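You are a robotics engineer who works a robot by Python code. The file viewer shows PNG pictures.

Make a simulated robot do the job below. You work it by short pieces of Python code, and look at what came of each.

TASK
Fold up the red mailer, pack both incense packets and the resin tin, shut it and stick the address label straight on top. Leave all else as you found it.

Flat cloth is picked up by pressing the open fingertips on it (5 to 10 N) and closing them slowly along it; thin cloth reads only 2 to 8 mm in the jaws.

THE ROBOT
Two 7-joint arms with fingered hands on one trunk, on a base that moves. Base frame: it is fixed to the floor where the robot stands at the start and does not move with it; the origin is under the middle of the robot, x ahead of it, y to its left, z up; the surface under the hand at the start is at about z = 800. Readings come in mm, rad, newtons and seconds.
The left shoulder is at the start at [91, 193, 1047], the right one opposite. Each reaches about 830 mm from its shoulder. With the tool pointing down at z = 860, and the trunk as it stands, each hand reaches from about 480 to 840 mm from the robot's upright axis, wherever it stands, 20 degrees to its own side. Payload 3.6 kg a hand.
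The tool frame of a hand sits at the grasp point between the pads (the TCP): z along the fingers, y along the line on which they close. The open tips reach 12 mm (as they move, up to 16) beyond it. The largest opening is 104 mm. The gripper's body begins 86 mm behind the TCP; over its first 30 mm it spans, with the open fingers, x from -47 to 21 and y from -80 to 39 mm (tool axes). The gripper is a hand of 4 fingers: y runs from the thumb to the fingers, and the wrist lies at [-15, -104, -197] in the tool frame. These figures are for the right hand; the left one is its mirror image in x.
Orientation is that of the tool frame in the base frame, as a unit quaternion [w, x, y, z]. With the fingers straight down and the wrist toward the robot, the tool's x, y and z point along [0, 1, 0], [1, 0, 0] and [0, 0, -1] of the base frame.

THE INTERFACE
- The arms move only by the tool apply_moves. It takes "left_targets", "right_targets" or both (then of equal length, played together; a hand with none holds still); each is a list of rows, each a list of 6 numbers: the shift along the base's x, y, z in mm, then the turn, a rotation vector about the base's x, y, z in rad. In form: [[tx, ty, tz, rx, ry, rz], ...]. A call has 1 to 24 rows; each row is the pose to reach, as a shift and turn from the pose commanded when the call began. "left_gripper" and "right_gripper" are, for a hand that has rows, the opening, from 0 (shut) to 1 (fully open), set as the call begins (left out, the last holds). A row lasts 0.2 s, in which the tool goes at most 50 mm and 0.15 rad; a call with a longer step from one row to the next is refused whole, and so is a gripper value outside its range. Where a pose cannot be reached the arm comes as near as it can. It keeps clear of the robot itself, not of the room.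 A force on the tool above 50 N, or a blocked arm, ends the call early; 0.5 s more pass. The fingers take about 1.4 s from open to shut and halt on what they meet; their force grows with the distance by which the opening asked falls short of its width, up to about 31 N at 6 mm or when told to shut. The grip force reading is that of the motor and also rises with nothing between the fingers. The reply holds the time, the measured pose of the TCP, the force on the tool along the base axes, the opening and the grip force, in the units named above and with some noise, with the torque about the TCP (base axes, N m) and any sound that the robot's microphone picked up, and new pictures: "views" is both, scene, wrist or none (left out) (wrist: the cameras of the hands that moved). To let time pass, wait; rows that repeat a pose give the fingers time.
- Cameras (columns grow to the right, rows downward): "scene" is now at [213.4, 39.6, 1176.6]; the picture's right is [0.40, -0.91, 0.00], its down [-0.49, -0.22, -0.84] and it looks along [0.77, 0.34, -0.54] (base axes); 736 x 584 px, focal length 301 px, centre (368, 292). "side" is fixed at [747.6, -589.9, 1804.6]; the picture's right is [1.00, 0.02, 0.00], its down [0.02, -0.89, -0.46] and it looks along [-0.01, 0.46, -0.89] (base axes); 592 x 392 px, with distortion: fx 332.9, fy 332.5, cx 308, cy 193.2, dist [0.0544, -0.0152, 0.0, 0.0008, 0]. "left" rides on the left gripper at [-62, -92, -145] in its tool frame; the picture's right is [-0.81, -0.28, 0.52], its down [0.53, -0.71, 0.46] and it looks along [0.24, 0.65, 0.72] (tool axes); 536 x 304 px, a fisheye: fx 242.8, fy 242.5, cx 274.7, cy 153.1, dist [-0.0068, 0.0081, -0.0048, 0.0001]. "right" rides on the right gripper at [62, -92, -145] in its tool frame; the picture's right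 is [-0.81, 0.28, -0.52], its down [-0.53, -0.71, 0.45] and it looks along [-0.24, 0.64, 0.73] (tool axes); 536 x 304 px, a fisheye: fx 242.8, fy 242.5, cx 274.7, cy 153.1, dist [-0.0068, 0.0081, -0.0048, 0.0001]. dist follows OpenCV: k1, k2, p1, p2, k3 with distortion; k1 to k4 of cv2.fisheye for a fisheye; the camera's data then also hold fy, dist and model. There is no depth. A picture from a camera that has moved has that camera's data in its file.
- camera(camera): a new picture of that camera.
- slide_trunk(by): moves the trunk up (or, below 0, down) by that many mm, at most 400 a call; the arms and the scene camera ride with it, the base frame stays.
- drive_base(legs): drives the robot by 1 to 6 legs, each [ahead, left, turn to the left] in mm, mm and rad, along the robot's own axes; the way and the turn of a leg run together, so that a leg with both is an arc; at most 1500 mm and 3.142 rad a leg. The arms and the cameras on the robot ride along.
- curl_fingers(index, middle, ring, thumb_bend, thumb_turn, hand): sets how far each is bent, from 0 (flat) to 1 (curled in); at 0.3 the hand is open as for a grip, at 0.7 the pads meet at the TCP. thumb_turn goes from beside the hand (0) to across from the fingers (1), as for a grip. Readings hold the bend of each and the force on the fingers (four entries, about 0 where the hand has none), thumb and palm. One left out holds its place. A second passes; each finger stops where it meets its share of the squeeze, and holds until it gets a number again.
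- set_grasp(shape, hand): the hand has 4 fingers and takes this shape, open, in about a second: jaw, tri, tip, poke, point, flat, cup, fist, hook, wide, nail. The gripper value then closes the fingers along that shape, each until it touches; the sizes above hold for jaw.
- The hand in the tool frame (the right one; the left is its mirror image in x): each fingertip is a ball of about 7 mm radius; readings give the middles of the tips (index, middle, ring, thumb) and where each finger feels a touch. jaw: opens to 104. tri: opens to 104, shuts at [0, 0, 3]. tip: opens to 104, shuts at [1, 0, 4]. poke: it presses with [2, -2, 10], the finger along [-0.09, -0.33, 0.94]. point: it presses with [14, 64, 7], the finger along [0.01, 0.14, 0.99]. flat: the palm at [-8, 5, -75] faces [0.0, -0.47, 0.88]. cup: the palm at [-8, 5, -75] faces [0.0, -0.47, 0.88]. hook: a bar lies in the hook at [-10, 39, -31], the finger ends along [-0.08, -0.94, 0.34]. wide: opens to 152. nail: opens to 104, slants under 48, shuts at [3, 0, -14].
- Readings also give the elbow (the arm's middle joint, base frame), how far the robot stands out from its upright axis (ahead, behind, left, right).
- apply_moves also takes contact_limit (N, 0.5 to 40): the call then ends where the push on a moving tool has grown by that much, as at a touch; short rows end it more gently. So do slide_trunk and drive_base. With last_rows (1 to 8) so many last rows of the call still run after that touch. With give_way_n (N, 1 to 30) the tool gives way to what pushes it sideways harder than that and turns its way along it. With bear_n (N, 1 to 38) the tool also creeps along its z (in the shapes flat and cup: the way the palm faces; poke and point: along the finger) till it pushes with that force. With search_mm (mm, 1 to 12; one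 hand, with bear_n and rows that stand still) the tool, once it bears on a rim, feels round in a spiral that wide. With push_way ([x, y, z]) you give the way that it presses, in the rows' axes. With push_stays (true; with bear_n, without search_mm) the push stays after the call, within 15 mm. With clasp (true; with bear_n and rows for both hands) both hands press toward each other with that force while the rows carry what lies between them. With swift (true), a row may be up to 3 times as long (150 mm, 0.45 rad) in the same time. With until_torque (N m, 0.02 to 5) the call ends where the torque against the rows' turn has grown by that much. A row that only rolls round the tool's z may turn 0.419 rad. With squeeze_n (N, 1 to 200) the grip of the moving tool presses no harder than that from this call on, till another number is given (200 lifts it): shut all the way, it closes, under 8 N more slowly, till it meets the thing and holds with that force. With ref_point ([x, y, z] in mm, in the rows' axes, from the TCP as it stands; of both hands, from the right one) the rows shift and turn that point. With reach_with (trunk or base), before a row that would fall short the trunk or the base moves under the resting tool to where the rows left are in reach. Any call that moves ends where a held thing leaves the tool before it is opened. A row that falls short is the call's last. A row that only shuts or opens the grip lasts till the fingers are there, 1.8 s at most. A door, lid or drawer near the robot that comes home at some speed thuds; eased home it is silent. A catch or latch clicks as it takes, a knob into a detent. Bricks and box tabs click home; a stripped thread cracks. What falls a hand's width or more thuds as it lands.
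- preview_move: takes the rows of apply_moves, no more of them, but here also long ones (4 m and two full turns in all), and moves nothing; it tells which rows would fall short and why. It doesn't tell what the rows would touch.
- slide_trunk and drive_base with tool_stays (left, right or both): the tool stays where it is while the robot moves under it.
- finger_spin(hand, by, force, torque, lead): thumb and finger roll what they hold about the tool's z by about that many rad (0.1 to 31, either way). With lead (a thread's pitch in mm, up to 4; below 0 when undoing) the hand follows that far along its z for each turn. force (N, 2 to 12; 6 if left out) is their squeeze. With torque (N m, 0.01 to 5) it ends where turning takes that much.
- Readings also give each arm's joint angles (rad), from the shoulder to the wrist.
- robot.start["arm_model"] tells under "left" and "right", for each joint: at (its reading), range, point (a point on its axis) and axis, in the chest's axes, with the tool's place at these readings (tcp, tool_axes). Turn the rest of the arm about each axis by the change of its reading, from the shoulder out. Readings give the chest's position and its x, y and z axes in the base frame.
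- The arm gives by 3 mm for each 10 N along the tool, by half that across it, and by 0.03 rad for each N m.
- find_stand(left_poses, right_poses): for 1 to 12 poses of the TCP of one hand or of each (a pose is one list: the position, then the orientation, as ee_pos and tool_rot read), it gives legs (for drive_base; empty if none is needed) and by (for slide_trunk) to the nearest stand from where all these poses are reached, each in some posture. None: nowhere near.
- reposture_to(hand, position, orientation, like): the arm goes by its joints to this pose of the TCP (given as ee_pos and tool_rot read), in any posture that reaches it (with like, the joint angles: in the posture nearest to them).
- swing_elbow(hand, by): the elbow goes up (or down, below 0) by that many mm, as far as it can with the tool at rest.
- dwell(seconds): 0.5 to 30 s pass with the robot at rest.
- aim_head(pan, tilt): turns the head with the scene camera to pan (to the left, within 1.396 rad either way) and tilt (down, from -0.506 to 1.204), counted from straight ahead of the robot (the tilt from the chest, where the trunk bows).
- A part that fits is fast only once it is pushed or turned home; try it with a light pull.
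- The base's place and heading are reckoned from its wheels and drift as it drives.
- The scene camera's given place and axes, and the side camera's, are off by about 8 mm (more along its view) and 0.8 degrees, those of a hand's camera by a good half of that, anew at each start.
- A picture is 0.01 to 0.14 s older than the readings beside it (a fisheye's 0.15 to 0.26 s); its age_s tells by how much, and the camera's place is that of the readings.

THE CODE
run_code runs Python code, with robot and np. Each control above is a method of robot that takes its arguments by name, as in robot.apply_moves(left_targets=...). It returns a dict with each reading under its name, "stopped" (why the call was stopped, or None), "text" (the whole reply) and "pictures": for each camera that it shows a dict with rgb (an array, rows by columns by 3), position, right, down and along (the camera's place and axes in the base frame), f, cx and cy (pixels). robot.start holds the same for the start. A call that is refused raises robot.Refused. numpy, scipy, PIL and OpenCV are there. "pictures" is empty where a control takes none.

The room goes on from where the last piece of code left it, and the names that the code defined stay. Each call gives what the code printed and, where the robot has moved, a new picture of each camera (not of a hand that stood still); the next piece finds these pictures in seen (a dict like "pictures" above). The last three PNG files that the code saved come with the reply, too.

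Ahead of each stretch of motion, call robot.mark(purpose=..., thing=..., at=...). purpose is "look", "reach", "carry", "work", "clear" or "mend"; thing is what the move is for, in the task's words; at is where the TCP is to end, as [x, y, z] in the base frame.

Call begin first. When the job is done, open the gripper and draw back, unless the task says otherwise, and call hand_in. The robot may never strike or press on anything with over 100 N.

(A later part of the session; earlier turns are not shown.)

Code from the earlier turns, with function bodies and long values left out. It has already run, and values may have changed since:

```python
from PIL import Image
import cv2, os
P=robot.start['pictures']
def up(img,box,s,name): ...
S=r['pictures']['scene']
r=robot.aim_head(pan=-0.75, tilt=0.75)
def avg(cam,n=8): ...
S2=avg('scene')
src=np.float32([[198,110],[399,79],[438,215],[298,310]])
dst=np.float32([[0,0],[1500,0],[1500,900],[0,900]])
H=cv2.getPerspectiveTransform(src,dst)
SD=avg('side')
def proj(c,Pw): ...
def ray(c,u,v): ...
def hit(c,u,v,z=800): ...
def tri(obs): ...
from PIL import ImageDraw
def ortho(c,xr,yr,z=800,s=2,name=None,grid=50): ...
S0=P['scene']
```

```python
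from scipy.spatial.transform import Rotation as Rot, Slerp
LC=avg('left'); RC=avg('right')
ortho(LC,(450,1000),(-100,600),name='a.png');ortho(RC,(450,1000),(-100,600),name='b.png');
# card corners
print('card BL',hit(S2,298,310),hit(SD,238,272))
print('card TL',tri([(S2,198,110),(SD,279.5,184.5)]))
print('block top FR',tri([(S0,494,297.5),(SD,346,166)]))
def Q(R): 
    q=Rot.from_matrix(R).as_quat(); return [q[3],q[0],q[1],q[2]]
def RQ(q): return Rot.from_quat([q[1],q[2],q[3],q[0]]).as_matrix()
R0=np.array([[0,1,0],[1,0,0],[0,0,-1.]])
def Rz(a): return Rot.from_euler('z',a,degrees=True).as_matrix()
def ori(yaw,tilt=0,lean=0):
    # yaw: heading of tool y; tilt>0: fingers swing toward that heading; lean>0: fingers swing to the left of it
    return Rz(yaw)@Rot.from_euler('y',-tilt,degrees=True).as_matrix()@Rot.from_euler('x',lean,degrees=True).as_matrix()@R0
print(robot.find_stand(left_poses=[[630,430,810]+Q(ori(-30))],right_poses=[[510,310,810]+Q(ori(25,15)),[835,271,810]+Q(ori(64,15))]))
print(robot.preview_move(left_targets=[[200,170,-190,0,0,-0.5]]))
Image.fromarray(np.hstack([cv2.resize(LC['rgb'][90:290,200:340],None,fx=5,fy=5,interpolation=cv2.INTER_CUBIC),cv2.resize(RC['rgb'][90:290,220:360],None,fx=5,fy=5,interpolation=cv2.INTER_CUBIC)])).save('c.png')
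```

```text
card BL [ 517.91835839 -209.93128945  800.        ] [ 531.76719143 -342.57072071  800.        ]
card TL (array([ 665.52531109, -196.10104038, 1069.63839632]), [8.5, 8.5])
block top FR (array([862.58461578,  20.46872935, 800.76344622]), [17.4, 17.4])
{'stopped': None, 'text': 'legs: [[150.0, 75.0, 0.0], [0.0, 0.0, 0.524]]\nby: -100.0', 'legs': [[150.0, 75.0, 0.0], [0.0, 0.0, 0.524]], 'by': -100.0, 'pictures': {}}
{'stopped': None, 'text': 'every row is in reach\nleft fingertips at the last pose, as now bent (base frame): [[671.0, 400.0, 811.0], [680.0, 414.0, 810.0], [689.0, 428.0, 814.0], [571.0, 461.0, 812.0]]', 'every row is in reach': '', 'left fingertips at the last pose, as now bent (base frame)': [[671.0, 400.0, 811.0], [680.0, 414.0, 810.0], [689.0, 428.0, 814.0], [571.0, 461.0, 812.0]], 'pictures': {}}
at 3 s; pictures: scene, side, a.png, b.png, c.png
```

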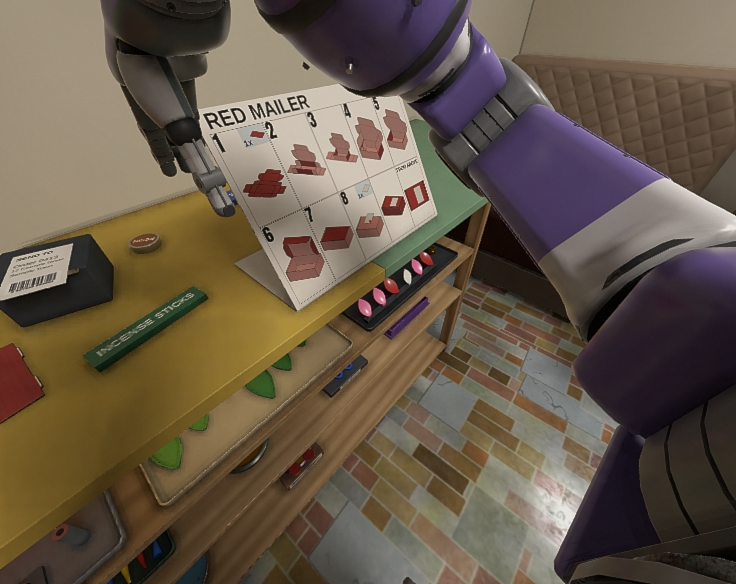

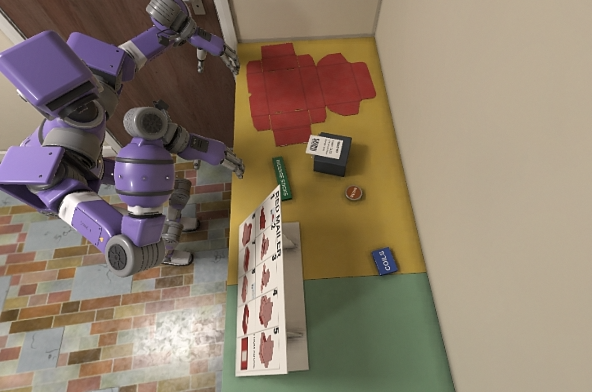

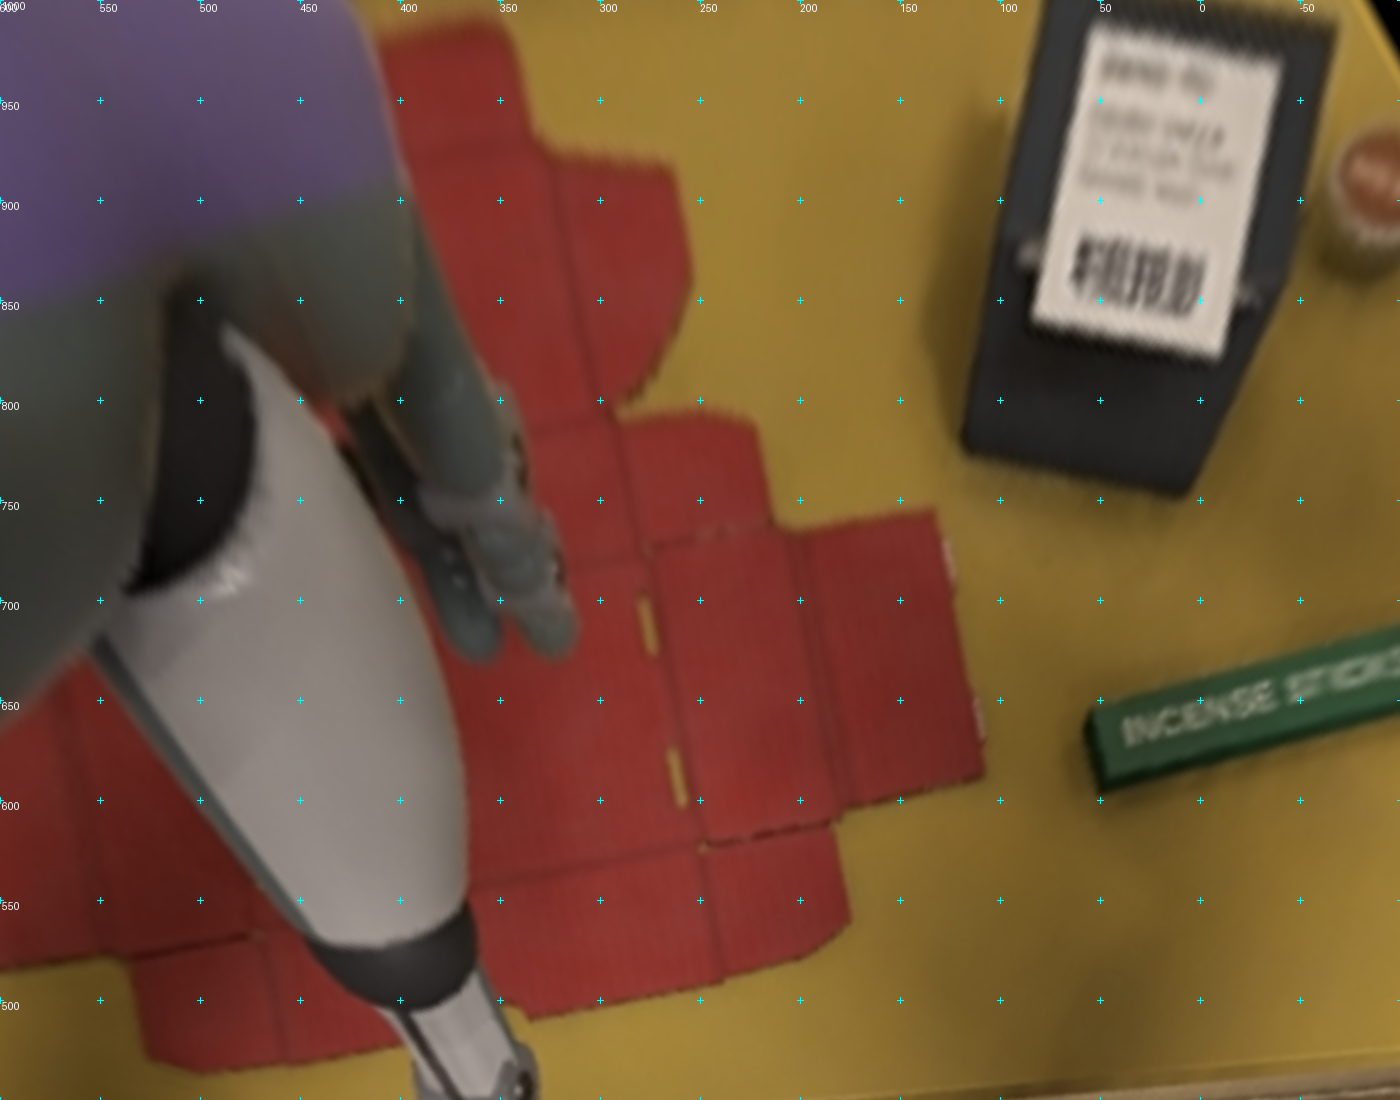

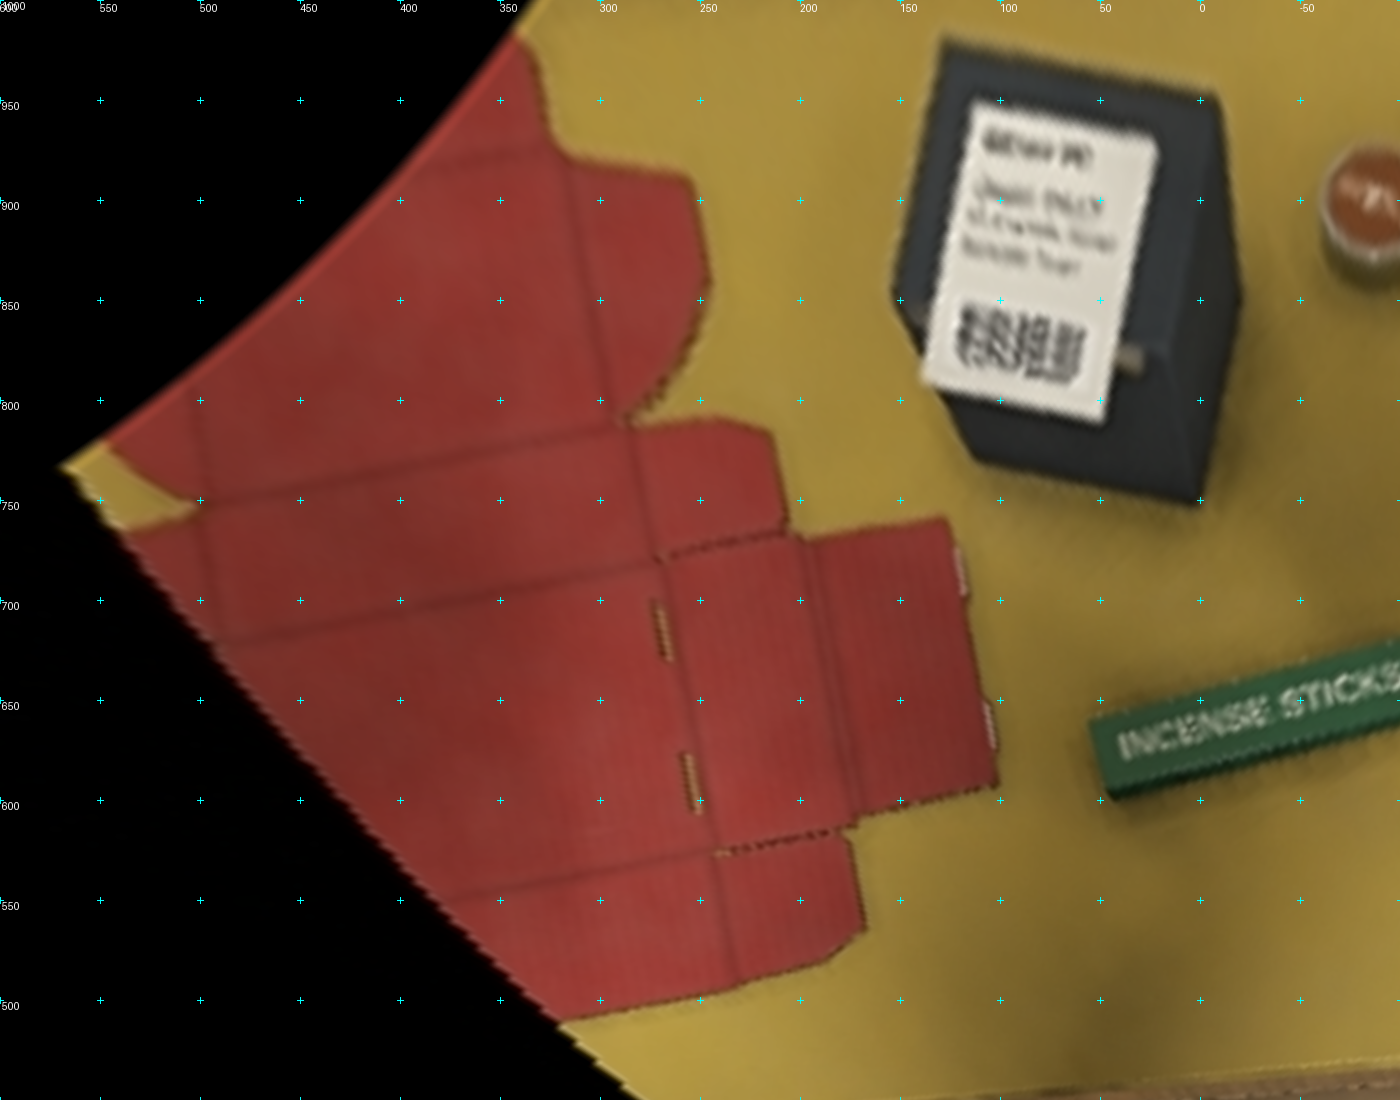

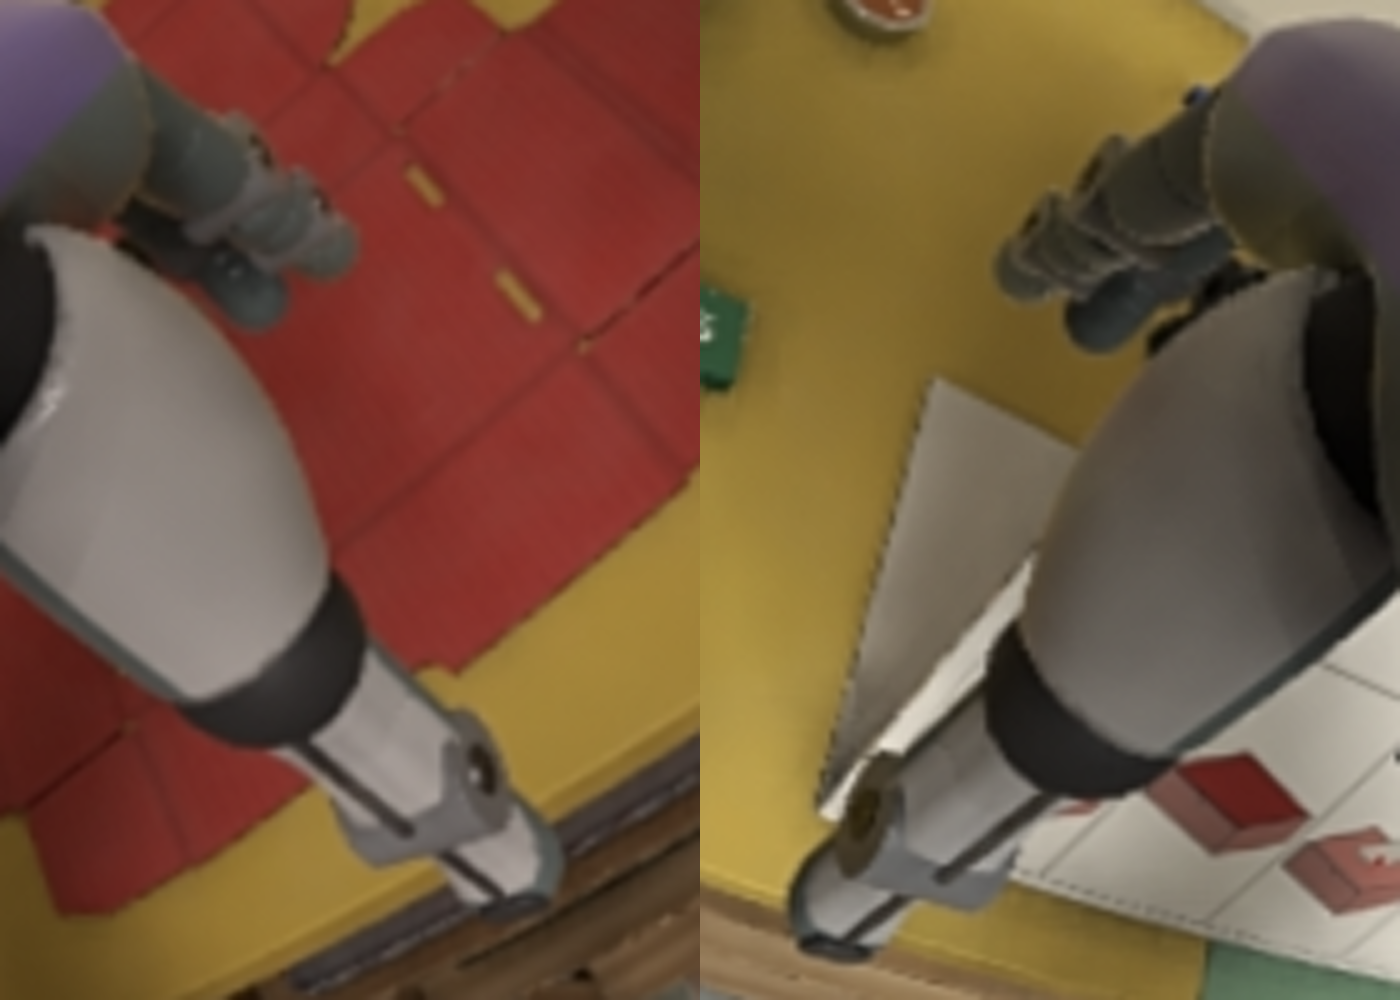

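```python
up(SD['rgb'],(0,0,300,300),4,'a.png')
AM=robot.start['arm_model']
def fk(side,q,st):
    m=AM[side]; Rm=np.eye(3); t=np.zeros(3); pts=[]
    for i in range(7):
        p=np.array(m['point'][i]); a=np.array(m['axis'][i]); a=a/np.linalg.norm(a)
        pts.append(Rm@p+t)
        Ri=Rot.from_rotvec(a*(q[i]-m['at'][i])).as_matrix()
        t=t+Rm@(p-Ri@p); Rm=Rm@Ri
    tcp=Rm@np.array(m['tcp'])+t; Rt=Rm@np.array(m['tool_axes']).T
    C=np.array(st['chest axes']).T; c=np.array(st['chest position'])
    return C@tcp+c, C@Rt, np.array(pts)@C.T+c
st=robot.start
for s in ('left','right'):
    p,Rt,pts=fk(s,st[s+'_joint angles'],st); print(p.round(1)); print(pts.round(0))
    print('wrist in tool',Rt.T@(pts[5]-p), Rt.T@(pts[6]-p))
for uv in [(110,342),(296,231),(736,548),(400,434)]: print(hit(S0,*uv).round(0))
for uv in [(236,43),(374,37),(226,285),(222,385),(426,273)]: print(hit(SD,*uv).round(0))
```

```text
[ 422.9  262.3 1004.6]
[[  91.  124. 1048.]
 [  91.  192. 1048.]
 [ 129.  275. 1026.]
 [ 239.  464.  996.]
 [ 279.  415. 1069.]
 [ 319.  277. 1202.]
 [ 352.  277. 1158.]]
wrist in tool [  14.969615   -104.40202266 -197.23776737] [  14.96694761  -71.37998472 -153.25710841]
[ 489.9 -131.1 1043.5]
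[[  91. -125. 1048.]
 [  91. -193. 1048.]
 [ 163. -253. 1048.]
 [ 345. -376. 1069.]
 [ 376. -308. 1130.]
 [ 385. -146. 1241.]
 [ 418. -146. 1197.]]
wrist in tool [ -14.9999795  -104.48703059 -197.29492118] [ -15.00193863  -71.35863429 -153.34983018]
[402. 641. 800.]
[999. 652. 800.]
[ 466. -249.  800.]
[446.  96. 800.]
[409. 661. 800.]
[1013.  711.  800.]
[ 501. -381.  800.]
[ 526. -633.  800.]
[1096. -334.  800.]
at 3 s; pictures: a.png
```

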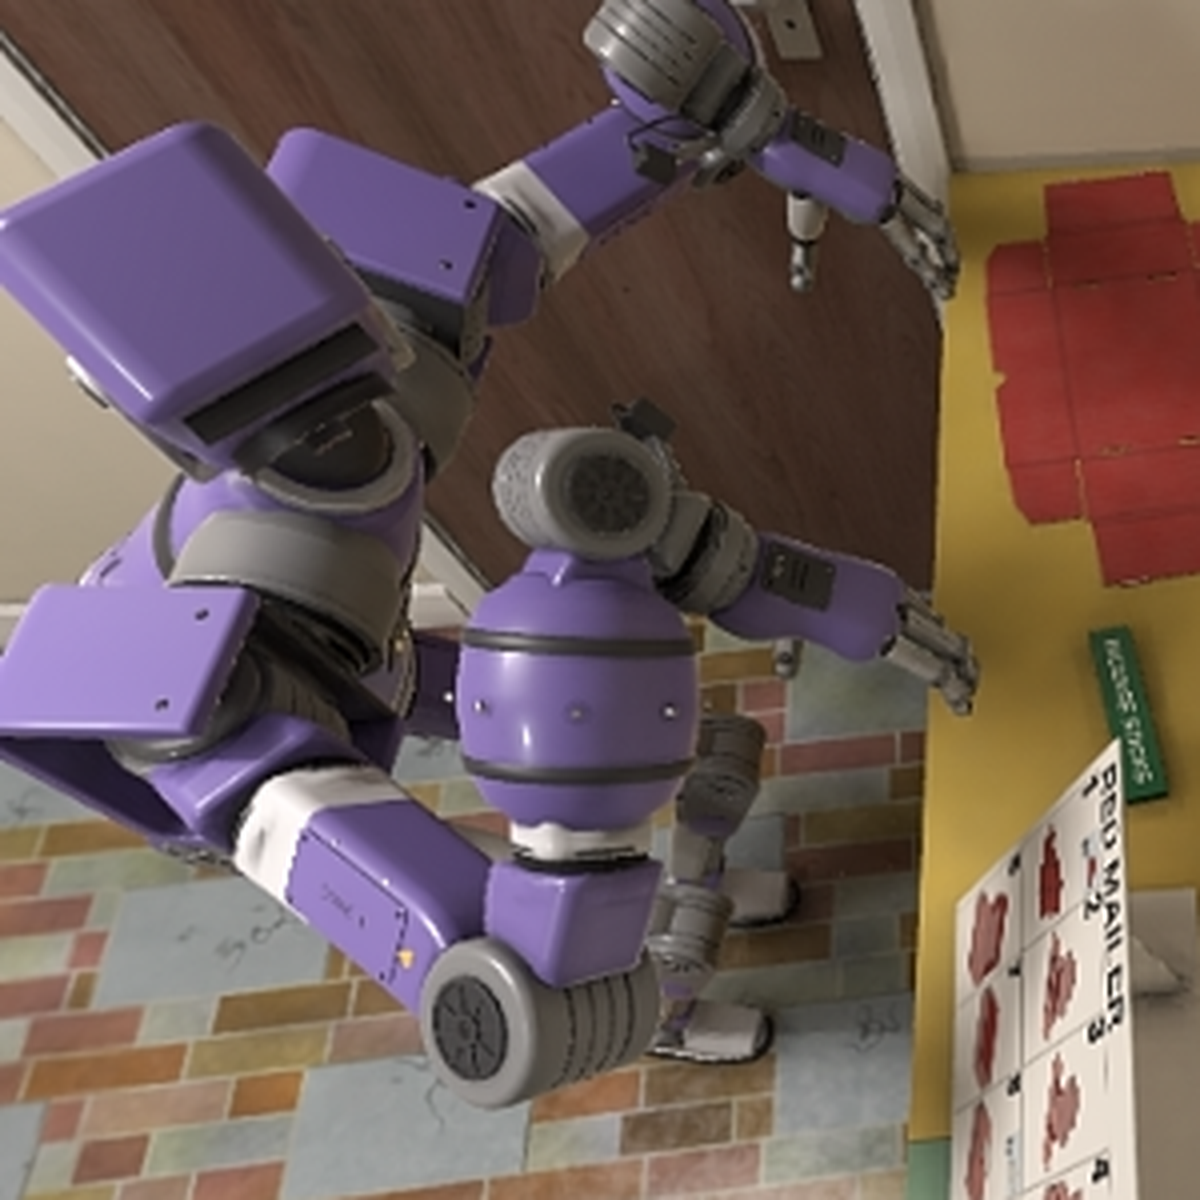

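```python
def hity(c,u,v,y):
    d=ray(c,u,v); return c['position']+d*(y-c['position'][1])/d[1]
for uv in [(199,14),(197,6),(194,0),(185,0),(214,0),(228,0)]: print(uv,hity(SD,*uv,650).round(0),hity(SD,*uv,595).round(0))
print('feet',hit(SD,199,223,20).round(0),hit(SD,193,258,20).round(0))
up(SD['rgb'],(150,0,240,60),12,'a.png')
up(S0['rgb'],(0,150,300,584),2.5,'b.png')
```

```text
(199, 14) [291. 650. 937.] [311. 595. 976.]
(197, 6) [293. 650. 970.] [ 313.  595. 1007.]
(194, 0) [289. 650. 993.] [ 309.  595. 1029.]
(185, 0) [254. 650. 992.] [ 276.  595. 1028.]
(214, 0) [365. 650. 995.] [ 382.  595. 1031.]
(228, 0) [419. 650. 997.] [ 433.  595. 1032.]
feet [108. 127.  20.] [111. -78.  20.]
at 3 s; pictures: a.png, b.png
```

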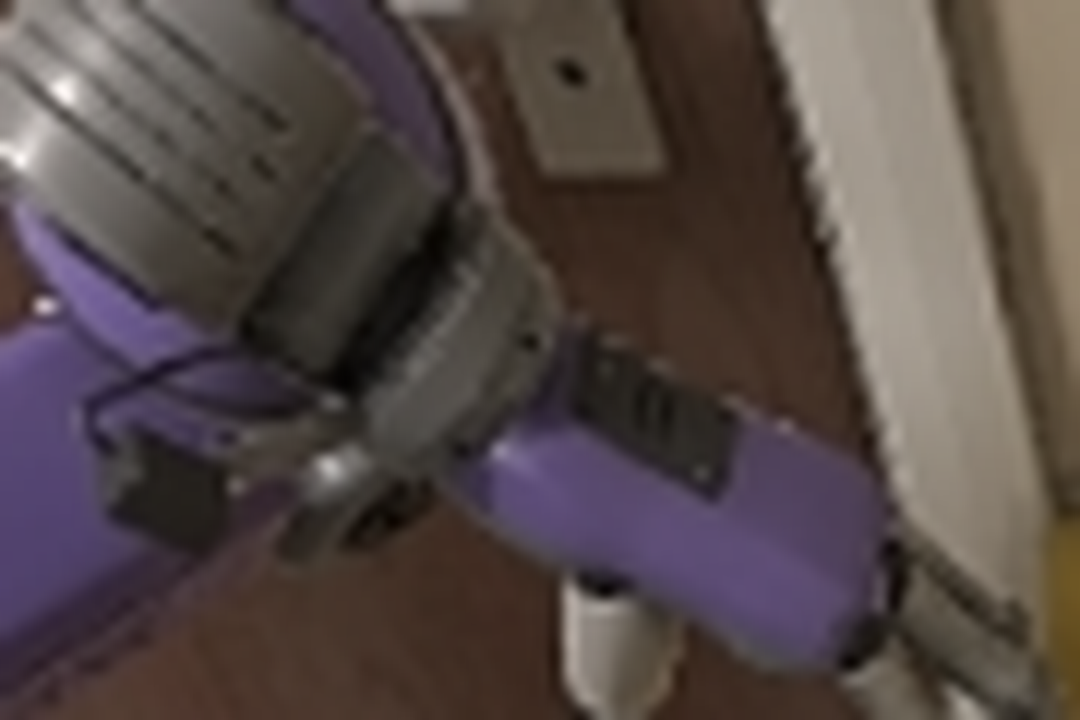

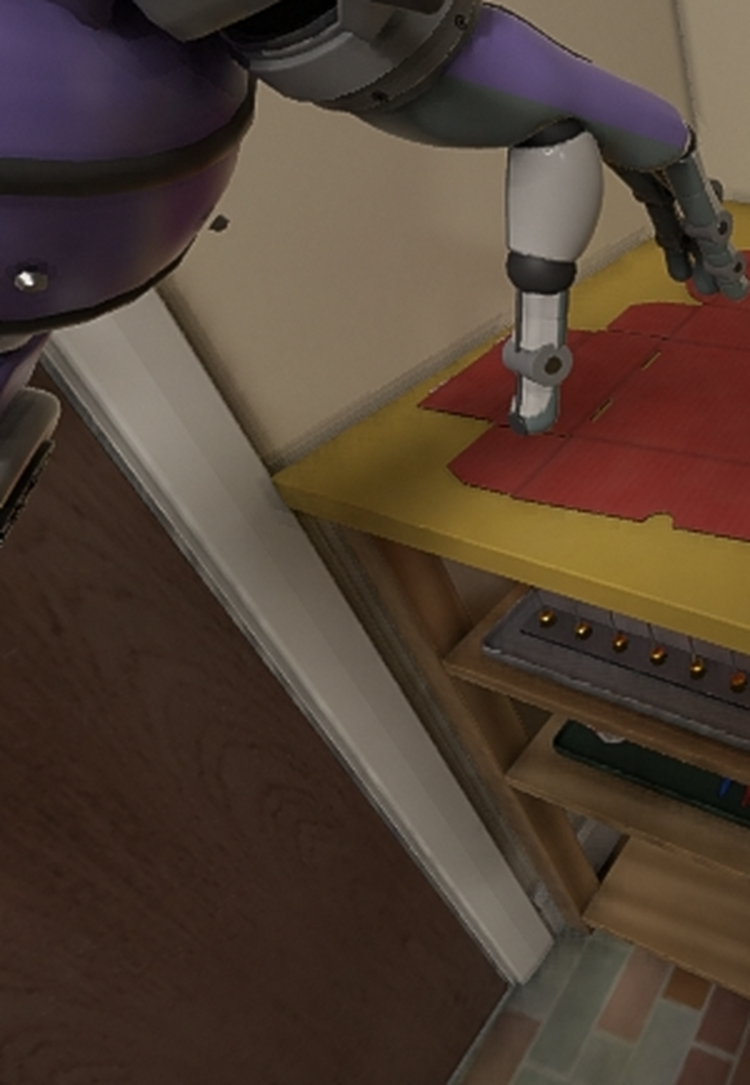

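```python
ST=dict(robot.start)
CMD={s:(np.array(ST[s+'_ee_pos']),RQ(ST[s+'_tool_rot'])) for s in ('left','right')}
def rel(side,poses):
    p0,Rc=CMD[side]
    return [list(map(float,np.r_[np.asarray(p)-p0,Rot.from_matrix(R@Rc.T).as_rotvec()])) for p,R in poses]
BOX=dict(c=np.array([626.,381,800]),h=11.0)
def B(u,v,w=0): return BOX['c']+Rz(BOX['h'])@np.array([u,v,w],float)
def toB(p): return Rz(-BOX['h'])@(np.asarray(p)-BOX['c'])
def Bo(yaw,tilt=0,lean=0): return ori(BOX['h']+yaw,tilt,lean)
def torobot(stand,p,R):
    x,y,h=stand; return Rz(-h)@(np.asarray(p)-[x,y,0]), Rz(-h)@R
def prev(side,poses,stand=None):
    if stand is not None: poses=[torobot(stand,*a) for a in poses]
    return robot.preview_move(**{side+'_targets':rel(side,poses)})['text']
Lp=[(B(-15,25,100),Bo(-90,0,15)),(B(-15,25,12),Bo(-90,0,15))]
Rp=[(B(-140,-80,80),Bo(10,15)),(B(-140,-80,5),Bo(10,15)),(B(-40,-80,55),Bo(10,15)),(B(190,-150,60),Bo(55,15)),(B(195,-135,5),Bo(55,15)),(B(190,-110,45),Bo(90,0))]
for stand in [(110,50,27),(130,70,30),(90,80,22),(130,100,20)]:
    print(stand); print(prev('left',Lp,stand)); print(prev('right',Rp,stand))
```

```text
(110, 50, 27)
every row is in reach
left fingertips at the last pose, as now bent (base frame): [[582.0, 35.0, 806.0], [598.0, 29.0, 810.0], [612.0, 24.0, 818.0], [620.0, 146.0, 809.0]]
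right hand would fall short: row 4, 5, 6 (row 4: joint 7 at its end (1 is at the shoulder); short by 35.0 mm and 0.105 rad; no clear posture reaches the last pose from here; it does with the base 100.0 mm ahead and 0.0 to the left; with reach_with the robot looks for a place from which the rows are in reach)
right fingertips at the last pose, as now bent (base frame): [[773.0, -40.0, 842.0], [789.0, -43.0, 841.0], [806.0, -48.0, 845.0], [746.0, -154.0, 843.0]]
(130, 70, 30)
every row is in reach
left fingertips at the last pose, as now bent (base frame): [[556.0, -3.0, 806.0], [571.0, -9.0, 810.0], [585.0, -15.0, 818.0], [599.0, 106.0, 809.0]]
right hand would fall short: row 4, 5, 6 (row 4: joint 7 at its end (1 is at the shoulder); short by 21.0 mm and 0.087 rad; the last pose is in reach with the trunk moved by -100.0 mm; with reach_with the robot looks for a place from which the rows are in reach)
right fingertips at the last pose, as now bent (base frame): [[742.0, -87.0, 842.0], [759.0, -92.0, 841.0], [775.0, -97.0, 845.0], [710.0, -200.0, 843.0]]
(90, 80, 22)
every row is in reach
left fingertips at the last pose, as now bent (base frame): [[584.0, 50.0, 806.0], [600.0, 46.0, 810.0], [615.0, 42.0, 818.0], [612.0, 164.0, 809.0]]
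right hand would fall short: row 4, 5, 6 (row 4: joint 7 at its end (1 is at the shoulder); short by 48.0 mm and 0.175 rad; no clear posture reaches the last pose from here; it does with the base 200.0 mm ahead and 0.0 to the left; with reach_with the robot looks for a place from which the rows are in reach)
right fingertips at the last pose, as now bent (base frame): [[781.0, -8.0, 842.0], [797.0, -10.0, 841.0], [814.0, -13.0, 845.0], [764.0, -124.0, 843.0]]
(130, 100, 20)
every row is in reach
left fingertips at the last pose, as now bent (base frame): [[538.0, 65.0, 806.0], [554.0, 62.0, 810.0], [569.0, 58.0, 818.0], [561.0, 180.0, 809.0]]
right hand would fall short: row 4, 5, 6 (row 4: joint 7 at its end (1 is at the shoulder); short by 32.0 mm and 0.122 rad; no clear posture reaches the last pose from here; it does with the base 100.0 mm ahead and 0.0 to the left; it does with the tool turned by [-0.087, -0.524, 0.0] rad about the base axes; with reach_with the robot looks for a place from which the rows are in reach)
right fingertips at the last pose, as now bent (base frame): [[736.0, 15.0, 842.0], [753.0, 13.0, 841.0], [770.0, 10.0, 845.0], [724.0, -102.0, 843.0]]
at 3 s; pictures: scene, side
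```

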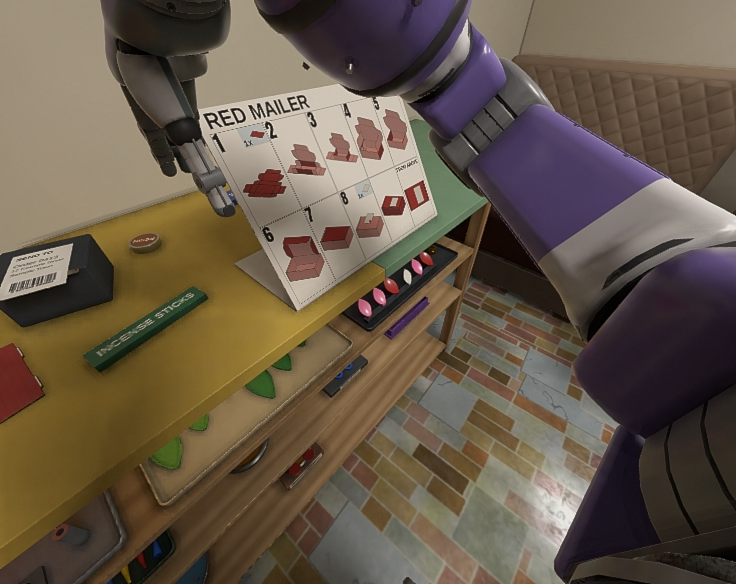

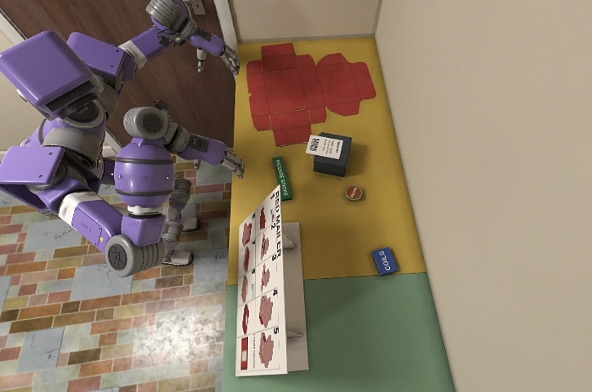

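```python
from scipy.optimize import least_squares
def chest_at(stand,dz=0):
    x,y,h=stand; C=Rz(h)@np.array(robot.start['chest axes']).T
    c=Rz(h)@(np.array(robot.start['chest position'])-[2.4,1,0])+[x,y,dz]
    return {'chest axes':C.T.tolist(),'chest position':c.tolist()}
def rotm(a,t):
    K=np.array([[0,-a[2],a[1]],[a[2],0,-a[0]],[-a[1],a[0],0]]); return np.eye(3)+np.sin(t)*K+(1-np.cos(t))*K@K
AMN={s:dict(p=np.array(AM[s]['point']),a=np.array([np.array(a)/np.linalg.norm(a) for a in AM[s]['axis']]),at=np.array(AM[s]['at']),lo=np.array(AM[s]['range'])[:,0],hi=np.array(AM[s]['range'])[:,1],tcp=np.array(AM[s]['tcp']),ax=np.array(AM[s]['tool_axes']).T) for s in AM}
def fkj(side,q,st):
    m=AMN[side]; C=np.array(st['chest axes']).T; Rm=C.copy(); t=np.array(st['chest position'],float); pts=[];axs=[]
    for i in range(7):
        p=m['p'][i]; pts.append(Rm@p+t); axs.append(Rm@m['a'][i])
        Ri=rotm(m['a'][i],q[i]-m['at'][i]); t=t+Rm@(p-Ri@p); Rm=Rm@Ri
    tcp=Rm@m['tcp']+t; pts=np.array(pts); axs=np.array(axs)
    J=np.vstack([np.cross(axs,tcp-pts).T,axs.T])
    return tcp,Rm@m['ax'],pts,J
def ik(side,p,R,st,q0,n=60,lim=True):
    m=AMN[side]; q=np.array(q0,float); W=np.diag([1,1,1,250,250,250.])
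    for _ in range(n):
        t,Rt,pts,J=fkj(side,q,st)
        e=W@np.r_[p-t,Rot.from_matrix(R@Rt.T).as_rotvec()]
        if np.linalg.norm(e)<0.3: return q,pts,True
        Jw=W@J; dq=Jw.T@np.linalg.solve(Jw@Jw.T+100*np.eye(6),e)
        if lim:
            act=((q>=m['hi']-1e-6)&(dq>0))|((q<=m['lo']+1e-6)&(dq<0))
            if act.any():
                Jw=Jw*(~act); dq=Jw.T@np.linalg.solve(Jw@Jw.T+100*np.eye(6),e)
        q=q+dq*min(1,0.4/max(1e-9,np.abs(dq).max()))
        if lim: q=np.clip(q,m['lo'],m['hi'])
    return q,pts,False
def family(side,p,R,st,N=40,seed=0):
    rng=np.random.default_rng(seed); m=AMN[side]; out=[]
    for _ in range(N):
        q,pts,ok=ik(side,p,R,st,rng.uniform(m['lo'],m['hi']),n=50)
        if ok: out.append((q,pts))
    return out
def track(side,poses,st,q0):
    q=np.array(q0); out=[]
    for p,R in poses:
        q,pts,ok=ik(side,p,R,st,q); out.append((q.copy(),pts,ok))
    return out
np.set_printoptions(precision=2,suppress=True,linewidth=200)
stA=chest_at((130,70,30))
for nm,side,(p,R) in [('hold','left',Lp[1]),('front','right',Rp[1]),('flap','right',Rp[4]),('flap90','right',Rp[5])]:
    F=family(side,p,R,stA,60); print(nm,len(F))
    F.sort(key=lambda a:(np.sign(a[0][5]),a[1][3][2]))
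    for q,pts in F[::max(1,len(F)//10)]: print('  ',q,pts[3].round(0),pts[5].round(0))
```

```text
hold 24
   [ 1.43  0.04 -0.14  1.42  0.91 -1.96 -1.43] [321. 409. 854.] [ 551.  498. 1006.]
   [ 1.46  0.15 -0.29  1.42  1.06 -1.86 -1.36] [308. 437. 861.] [ 551.  498. 1006.]
   [ 1.72  0.51 -0.93  1.42  1.6  -1.4  -1.25] [271. 525. 935.] [ 551.  498. 1006.]
   [-1.13  2.53  1.73  1.42  1.93 -1.12 -1.3 ] [ 266.  549. 1002.] [ 551.  498. 1006.]
   [ 2.1   0.62 -1.56  1.42  2.04 -1.05 -1.34] [ 267.  551. 1024.] [ 551.  498. 1006.]
   [ 2.55  0.46 -2.33  1.42  2.82 -0.75 -1.78] [ 291.  522. 1132.] [ 551.  498. 1006.]
   [ 1.43  0.03 -0.14  1.43 -2.24  1.97  1.71] [321. 409. 854.] [ 551.  498. 1006.]
   [ 1.84  0.57 -1.14  1.43 -1.4   1.28  1.88] [267. 538. 963.] [ 551.  498. 1006.]
   [-0.85  2.55  1.27  1.43 -0.85  0.9   1.68] [ 272.  548. 1067.] [ 551.  498. 1006.]
   [-0.82  2.55  1.23  1.43 -0.81  0.89  1.66] [ 273.  547. 1073.] [ 551.  498. 1006.]
   [-0.79  2.56  1.17  1.43 -0.76  0.86  1.63] [ 275.  545. 1081.] [ 551.  498. 1006.]
   [-0.78  2.57  1.17  1.43 -0.75  0.86  1.63] [ 275.  545. 1082.] [ 550.  498. 1006.]
front 25
   [ 0.69 -0.18 -0.77  2.37 -0.78 -1.78  0.43] [302.  34. 747.] [367. 207. 969.]
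   [ 0.94  0.04 -0.92  2.37 -0.57 -2.    0.73] [398.  13. 756.] [367. 207. 969.]
   [ 0.49 -0.4  -0.68  2.37 -0.89 -1.55  0.22] [221.  59. 767.] [367. 207. 969.]
   [ 0.49 -0.4  -0.68  2.37 -0.89 -1.55  0.22] [221.  59. 767.] [367. 207. 969.]
   [ 2.11  0.3  -1.83  2.37  0.58 -1.99  2.14] [ 600.   42. 1015.] [367. 207. 969.]
   [ 2.24  0.26 -1.93  2.37  0.67 -1.91  2.27] [ 598.   54. 1053.] [367. 207. 969.]
   [ 2.41  0.18 -2.06  2.37  0.78 -1.78  2.42] [ 585.   72. 1103.] [367. 207. 969.]
   [ 0.79 -0.09 -0.83  2.37  2.44  1.88 -2.6 ] [341.  24. 746.] [367. 207. 969.]
   [ 0.49 -0.4  -0.68  2.37  2.25  1.55 -2.92] [222.  59. 767.] [367. 207. 969.]
   [ 2.09  0.31 -1.81  2.37 -2.57  2.   -1.02] [ 600.   41. 1010.] [367. 207. 969.]
   [ 2.14  0.29 -1.85  2.37 -2.54  1.97 -0.97] [ 600.   45. 1025.] [367. 207. 969.]
   [ 2.18  0.28 -1.88  2.37 -2.51  1.95 -0.93] [ 600.   48. 1035.] [367. 207. 969.]
   [ 2.8  -0.1  -2.32  2.37 -2.2   1.39 -0.39] [ 507.  123. 1208.] [367. 207. 969.]
flap 43
   [ 1.48  0.12  0.08  1.16  0.62 -1.33 -0.69] [544.  38. 868.] [795. 141. 969.]
   [ 1.55  0.44 -0.48  1.16  1.04 -1.07 -0.44] [577. -36. 896.] [795. 141. 969.]
   [-0.87  2.48  1.13  1.16  2.2  -0.37 -0.49] [ 617.  -70. 1056.] [795. 141. 969.]
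   [ 2.42  0.58 -2.33  1.16  2.81 -0.27 -0.9 ] [ 614.  -51. 1089.] [795. 141. 969.]
   [ 2.5   0.49 -2.57  1.16 -2.83 -0.27 -1.37] [ 610.  -30. 1111.] [795. 141. 968.]
   [ 1.53 -0.08  0.43  1.16 -2.82  1.43  2.24] [525.  91. 878.] [795. 141. 969.]
   [ 1.76  0.64 -1.03  1.16 -1.75  0.79  2.83] [601. -74. 951.] [795. 141. 969.]
   [-1.15  2.44  1.67  1.16 -1.46  0.59  2.84] [612. -82. 999.] [795. 141. 969.]
   [-0.84  2.49  1.06  1.16 -0.84  0.34  2.59] [ 616.  -67. 1063.] [795. 141. 969.]
   [ 2.48  0.52 -2.49  1.16  0.1   0.26  1.93] [ 611.  -37. 1105.] [795. 141. 969.]
   [ 2.5  -0.16  2.56  1.16  1.92  0.93  1.22] [ 548.  129. 1120.] [795. 141. 969.]
flap90 0
at 3 s; pictures: none, as the robot has not moved
```

```python
from scipy.interpolate import PchipInterpolator
LOG=[]
def meas(s): return np.array(ST[s+'_ee_pos'],float),RQ(ST[s+'_tool_rot'])
def sync(*sides):
    for s in sides or ('left','right'): CMD[s]=meas(s)
def upd(r):
    for k,v in r.items():
        if k not in('pictures',): ST[k]=v
    LOG.append(r['text']); return r
def tips(s):
    p,R=meas(s); return p+np.array(ST[s+'_fingertips'])@R.T
def rep(r,sides=('left','right'),box=True):
    known=('time','left_','right_','trunk travel','robot x','stands out','chest','head pan')
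    for l in r['text'].split('\n'):
        if not l.startswith(known): print('  >>',l)
    if r.get('stopped'): print('  STOPPED',r['stopped'])
    for s in sides:
        p,R=meas(s); e=Rot.from_matrix(R@CMD[s][1].T).as_rotvec()
        print(f" {s}: t={ST['time']} p={p.round(1)} box={toB(p).round(1)} err={(p-CMD[s][0]).round(1)} {np.linalg.norm(e):.3f} F={ST[s+'_contact_force']} gap={ST[s+'_finger_gap']} g={ST[s+'_gripper_force']} ff={ST[s+'_finger forces']}\n     q={ST[s+'_joint angles']} elbow={ST[s+'_elbow']}")
        ex=[k for k in r if k.startswith(s+'_') and k[len(s)+1:] not in('ee_pos','tool_rot','contact_force','wrist_torque','finger_gap','gripper_force','shape','bend','finger forces','fingertips','joint angles','elbow')]
        for k in ex: print('    ',k,r[k])
def path(start,wps,step=35,rot=0.11,n=None,ease=True):
    W=[start]+list(wps); Ps=np.array([w[0] for w in W],float); Rs=Rot.from_matrix([w[1] for w in W])
    d=np.maximum(np.linalg.norm(np.diff(Ps,axis=0),axis=1)/step,(Rs[1:]*Rs[:-1].inv()).magnitude()/rot)+1e-4
    T=np.r_[0,np.cumsum(d)]
    f=PchipInterpolator(T,Ps,axis=0) ; sl=Slerp(T,Rs)
    N=n or max(1,int(np.ceil(T[-1]*(1.15 if ease else 1))))
    while True:
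        s=np.arange(1,N+1)/N
        if ease and N>3: s=s-0.5*np.sin(2*np.pi*s)/(2*np.pi)*0.6
        t=np.clip(s*T[-1],0,T[-1]); PP=np.vstack([Ps[0],f(t)]); RR=sl(np.r_[0,t])
        if np.linalg.norm(np.diff(PP,axis=0),axis=1).max()<49 and (RR[1:]*RR[:-1].inv()).magnitude().max()<0.147: break
        N+=1
    return [(PP[i+1],RR[i+1].as_matrix()) for i in range(N)]
def play(L=None,R=None,lg=None,rg=None,quiet=False,**kw):
    n=len(L or R); i=0; chunks=int(np.ceil(n/24)); size=int(np.ceil(n/chunks))
    while i<n:
        a=dict(kw)
        if L: a['left_targets']=rel('left',L[i:i+size])
        if R: a['right_targets']=rel('right',R[i:i+size])
        if i==0:
            if lg is not None: a['left_gripper']=lg
            if rg is not None: a['right_gripper']=rg
        r=upd(robot.apply_moves(**a))
        bad=r['stopped'] or 'short' in r['text'] or any(k in kw for k in('bear_n','give_way_n','reach_with'))
        for s,X in(('left',L),('right',R)):
            if X:
                if bad: sync(s)
                else: CMD[s]=X[min(n,i+size)-1]
        if r['stopped'] or 'short' in r['text']: break
        i+=size
    if not quiet: rep(r,[s for s,X in(('left',L),('right',R)) if X])
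    return r
def go(L=None,R=None,step=35,rot=0.11,ease=True,**kw):
    pl=path(CMD['left'],L,step,rot,ease=ease) if L else None; pr=path(CMD['right'],R,step,rot,ease=ease) if R else None
    if pl and pr:
        while len(pl)!=len(pr):
            n=max(len(pl),len(pr)); pl=path(CMD['left'],L,step,rot,n,ease); pr=path(CMD['right'],R,step,rot,n,ease)
    return play(pl,pr,**kw)
def mark(p,t,at): robot.mark(purpose=p,thing=t,at=[float(round(x,1)) for x in at])
stand=(55,45,29)
stA=chest_at(stand)
Lh=(B(-15,10,110),Bo(-90,0,15))
Lp=[Lh,(B(-15,10,12),Bo(-90,0,15)),(B(-15,10,12)+[-95,-30,0],Bo(-90,0,15))]
print(prev('left',Lp,stand))
Lr=torobot(stand,*Lh); print(Lr[0])
for q,pts,ok in track('left',path(CMD['left'],[Lr]),ST,ST['left_joint angles'])[::3]: print(ok,q,pts[3].round(0),pts[5].round(0))
c0=BOX['c'].copy(); BOX['c']=c0+[-95,-30,0]
for nm,side,(p,R) in [('front','right',(B(-100,-80,-15),Bo(10,15))),('front2','right',(B(-20,-80,60),Bo(10,15))),('ear','right',(B(110,-170,5),Bo(85,15))),('earp','right',(B(126,-114,55),Bo(90,0,10))),('eare','right',(B(21,-114,50),Bo(90,0,-20))),('wing','right',(B(0,-250,5),Bo(90,15)))]:
    F=[f for f in family(side,p,R,stA,50) if f[0][5]<0 and f[0][0]>0]; print(nm,len(F))
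    F.sort(key=lambda a:(a[1][3][2]))
    for q,pts in F[::max(1,len(F)//5)]: print('  ',q,pts[3].round(0),pts[5].round(0))
BOX['c']=c0
```

```text
every row is in reach
left fingertips at the last pose, as now bent (base frame): [[531.0, -2.0, 806.0], [547.0, -8.0, 810.0], [561.0, -14.0, 818.0], [573.0, 107.0, 809.0]]
[651.13  31.19 910.  ]
True [ 1.67  1.06 -0.28  2.33  1.34 -1.98  0.84] [244. 460. 992.] [ 325.  274. 1198.]
True [ 1.65  0.98 -0.33  2.28  1.3  -1.87  0.62] [261. 446. 977.] [ 354.  266. 1184.]
True [ 1.64  0.87 -0.41  2.16  1.27 -1.74  0.32] [284. 423. 961.] [ 398.  254. 1167.]
True [ 1.67  0.73 -0.5   1.96  1.3  -1.63 -0.08] [314. 389. 950.] [ 459.  235. 1148.]
True [ 1.74  0.57 -0.59  1.68  1.37 -1.58 -0.51] [347. 346. 951.] [ 528.  208. 1130.]
True [ 1.83  0.41 -0.66  1.37  1.43 -1.59 -0.91] [374. 300. 965.] [ 588.  179. 1117.]
True [ 1.93  0.26 -0.72  1.05  1.46 -1.63 -1.25] [392. 256. 989.] [ 635.  151. 1107.]
front 10
   [ 0.5  -0.38 -0.62  2.31 -0.82 -1.48  0.25] [155.  28. 763.] [312. 185. 949.]
   [ 0.48 -0.4  -0.61  2.31 -0.83 -1.46  0.23] [147.  31. 766.] [312. 185. 949.]
   [ 1.13  0.22 -1.06  2.31 -0.32 -2.01  1.03] [392. -40. 785.] [312. 185. 949.]
   [ 1.97  0.36 -1.77  2.31  0.42 -1.96  1.98] [523. -11. 975.] [312. 185. 949.]
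   [ 2.21  0.28 -1.98  2.31  0.59 -1.83  2.22] [ 525.   14. 1043.] [312. 185. 949.]
front2 10
   [ 1.04 -0.21 -0.5   2.19 -0.52 -1.85  0.33] [316.  59. 782.] [ 390.  200. 1024.]
   [ 0.94 -0.4  -0.4   2.19 -0.66 -1.72  0.14] [263.  90. 788.] [ 390.  200. 1024.]
   [ 1.8   0.45 -1.26  2.19  0.39 -1.93  1.46] [520. -46. 944.] [ 390.  200. 1024.]
   [ 1.94  0.48 -1.4   2.19  0.49 -1.87  1.59] [531. -49. 980.] [ 390.  200. 1024.]
   [ 2.43  0.45 -1.89  2.19  0.76 -1.59  1.97] [ 531.  -38. 1107.] [ 390.  200. 1024.]
ear 7
   [ 1.41  0.56 -0.4   1.37  1.44 -1.37 -0.85] [ 488. -116.  878.] [702.  56. 969.]
   [ 1.81  0.85 -1.21  1.37  1.99 -0.93 -0.92] [ 518. -168.  972.] [702.  55. 969.]
   [ 2.04  0.88 -1.59  1.37  2.26 -0.79 -1.04] [ 525. -169. 1014.] [702.  56. 969.]
   [ 2.15  0.87 -1.76  1.37  2.4  -0.74 -1.11] [ 528. -167. 1032.] [702.  56. 969.]
   [ 2.41  0.79 -2.21  1.37  2.86 -0.63 -1.4 ] [ 531. -149. 1082.] [702.  56. 969.]
   [ 2.5  -0.24  2.39  1.37 -1.31 -1.49 -2.3 ] [ 463.  111. 1121.] [702.  56. 969.]
   [ 2.58 -0.14  2.56  1.37 -1.45 -1.36 -2.33] [ 473.   87. 1143.] [702.  56. 969.]
earp 7
   [ 1.84  0.22 -0.42  0.8   1.16 -1.72 -0.88] [514.  13. 967.] [ 744.  170. 1047.]
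   [ 2.21  0.44 -1.63  0.8   2.24 -1.28 -0.94] [ 536.  -31. 1052.] [ 744.  170. 1047.]
   [ 2.37  0.39 -2.08  0.8   2.66 -1.18 -1.07] [ 532.  -22. 1087.] [ 744.  170. 1047.]
   [ 2.43  0.36 -2.27  0.8   2.86 -1.15 -1.15] [ 528.  -15. 1101.] [ 744.  170. 1047.]
   [ 2.43  0.36 -2.27  0.8   2.86 -1.15 -1.15] [ 528.  -15. 1101.] [ 744.  170. 1047.]
   [ 2.49 -0.18  2.49  0.8  -1.77 -1.46 -1.67] [ 472.  100. 1117.] [ 744.  170. 1047.]
   [ 2.5  -0.16  2.55  0.8  -1.83 -1.43 -1.66] [ 474.   96. 1120.] [ 744.  170. 1047.]
eare 5
   [ 1.35  0.4  -0.44  1.98  0.9  -1.64 -0.55] [468. -73. 848.] [ 541.  130. 1041.]
   [ 1.59  0.68 -0.82  1.98  1.1  -1.33 -0.35] [ 508. -130.  919.] [ 541.  130. 1041.]
   [ 2.55  0.78 -2.05  1.98  1.4  -0.6  -0.06] [ 524. -148. 1120.] [ 541.  130. 1041.]
   [ 2.6   0.76 -2.12  1.98  1.41 -0.55 -0.04] [ 522. -144. 1131.] [ 541.  130. 1041.]
   [ 2.88  0.57 -2.5   1.98  1.52 -0.25  0.04] [ 498. -106. 1202.] [ 541.  130. 1040.]
wing 7
   [ 1.07  0.98 -0.34  1.86  1.75 -1.23 -0.82] [ 440. -254.  896.] [622. -41. 969.]
   [ 1.17  1.09 -0.52  1.86  1.85 -1.1  -0.85] [ 448. -268.  927.] [622. -41. 968.]
   [ 1.8   1.27 -1.36  1.86  2.16 -0.81 -1.02] [ 465. -281. 1008.] [622. -41. 969.]
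   [ 2.1   1.28 -1.71  1.86  2.28 -0.74 -1.1 ] [ 470. -278. 1032.] [622. -41. 969.]
   [ 2.72  1.14 -2.51  1.86  2.75 -0.58 -1.46] [ 481. -256. 1101.] [622. -41. 969.]
   [ 2.54 -0.29  2.27  1.86 -1.38 -1.76 -2.73] [ 449.  120. 1136.] [622. -41. 969.]
   [ 2.75 -0.06  2.56  1.86 -1.61 -1.42 -2.76] [ 468.   55. 1194.] [622. -41. 969.]
at 3 s; pictures: scene, side
```

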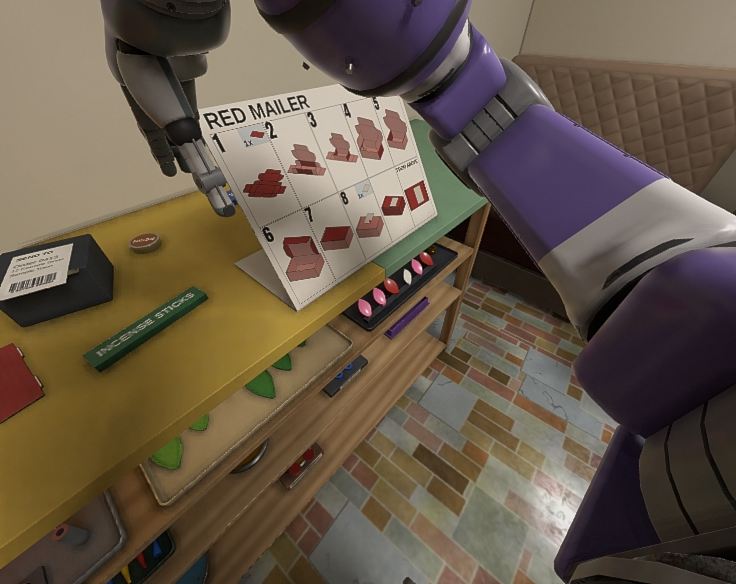

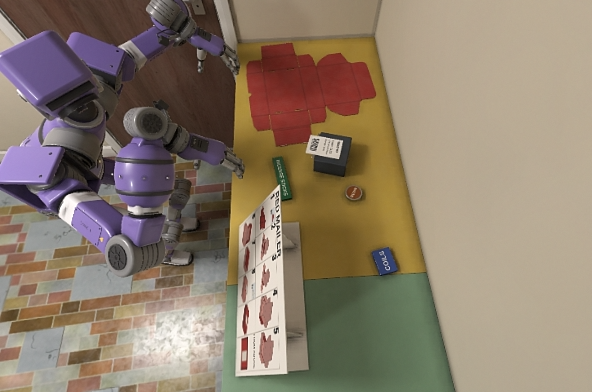

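```python
stand=(60,68,28)
Lh=(B(-15,10,110),Bo(-90,0,15))
Lr=torobot(stand,*Lh)
mark('reach','red mailer',Lh[0])
r=go(L=[Lr],lg=0.5,step=42,rot=0.13)
print(ST['stands out'],ST['chest position'],ST['left_fingertips'])
e=np.array(ST['left_elbow']); print('elbow after drive',Rz(28)@e+[60,68,0])
```

```text
>> left joints allow a turn about the tool's z of: [0.698, -4.014]
 left: t=7.1 p=[635.   23.4 909.3] box=[ -59.4 -352.7  109.3] err=[-0.3 -1.2 -0.7] 0.008 F=[-0.5, 0.5, 1.2] gap=51.0 g=0.0 ff=[0.0, 0.0, 0.1, 0.1, 0.0, 0.1]
     q=[1.948, 0.272, -0.808, 1.068, 1.536, -1.585, -1.265] elbow=[388.4, 255.7, 990.7]
[683.0, 288.0, 335.0, 450.0] [74.9, -0.2, 1058.9] [[-6.2, 32.7, 4.3], [10.4, 33.5, 3.8], [27.1, 34.4, 0.3], [-0.7, -32.8, 2.9]]
elbow after drive [282.89 476.11 990.7 ]
at 7 s; pictures: scene, left, side
```

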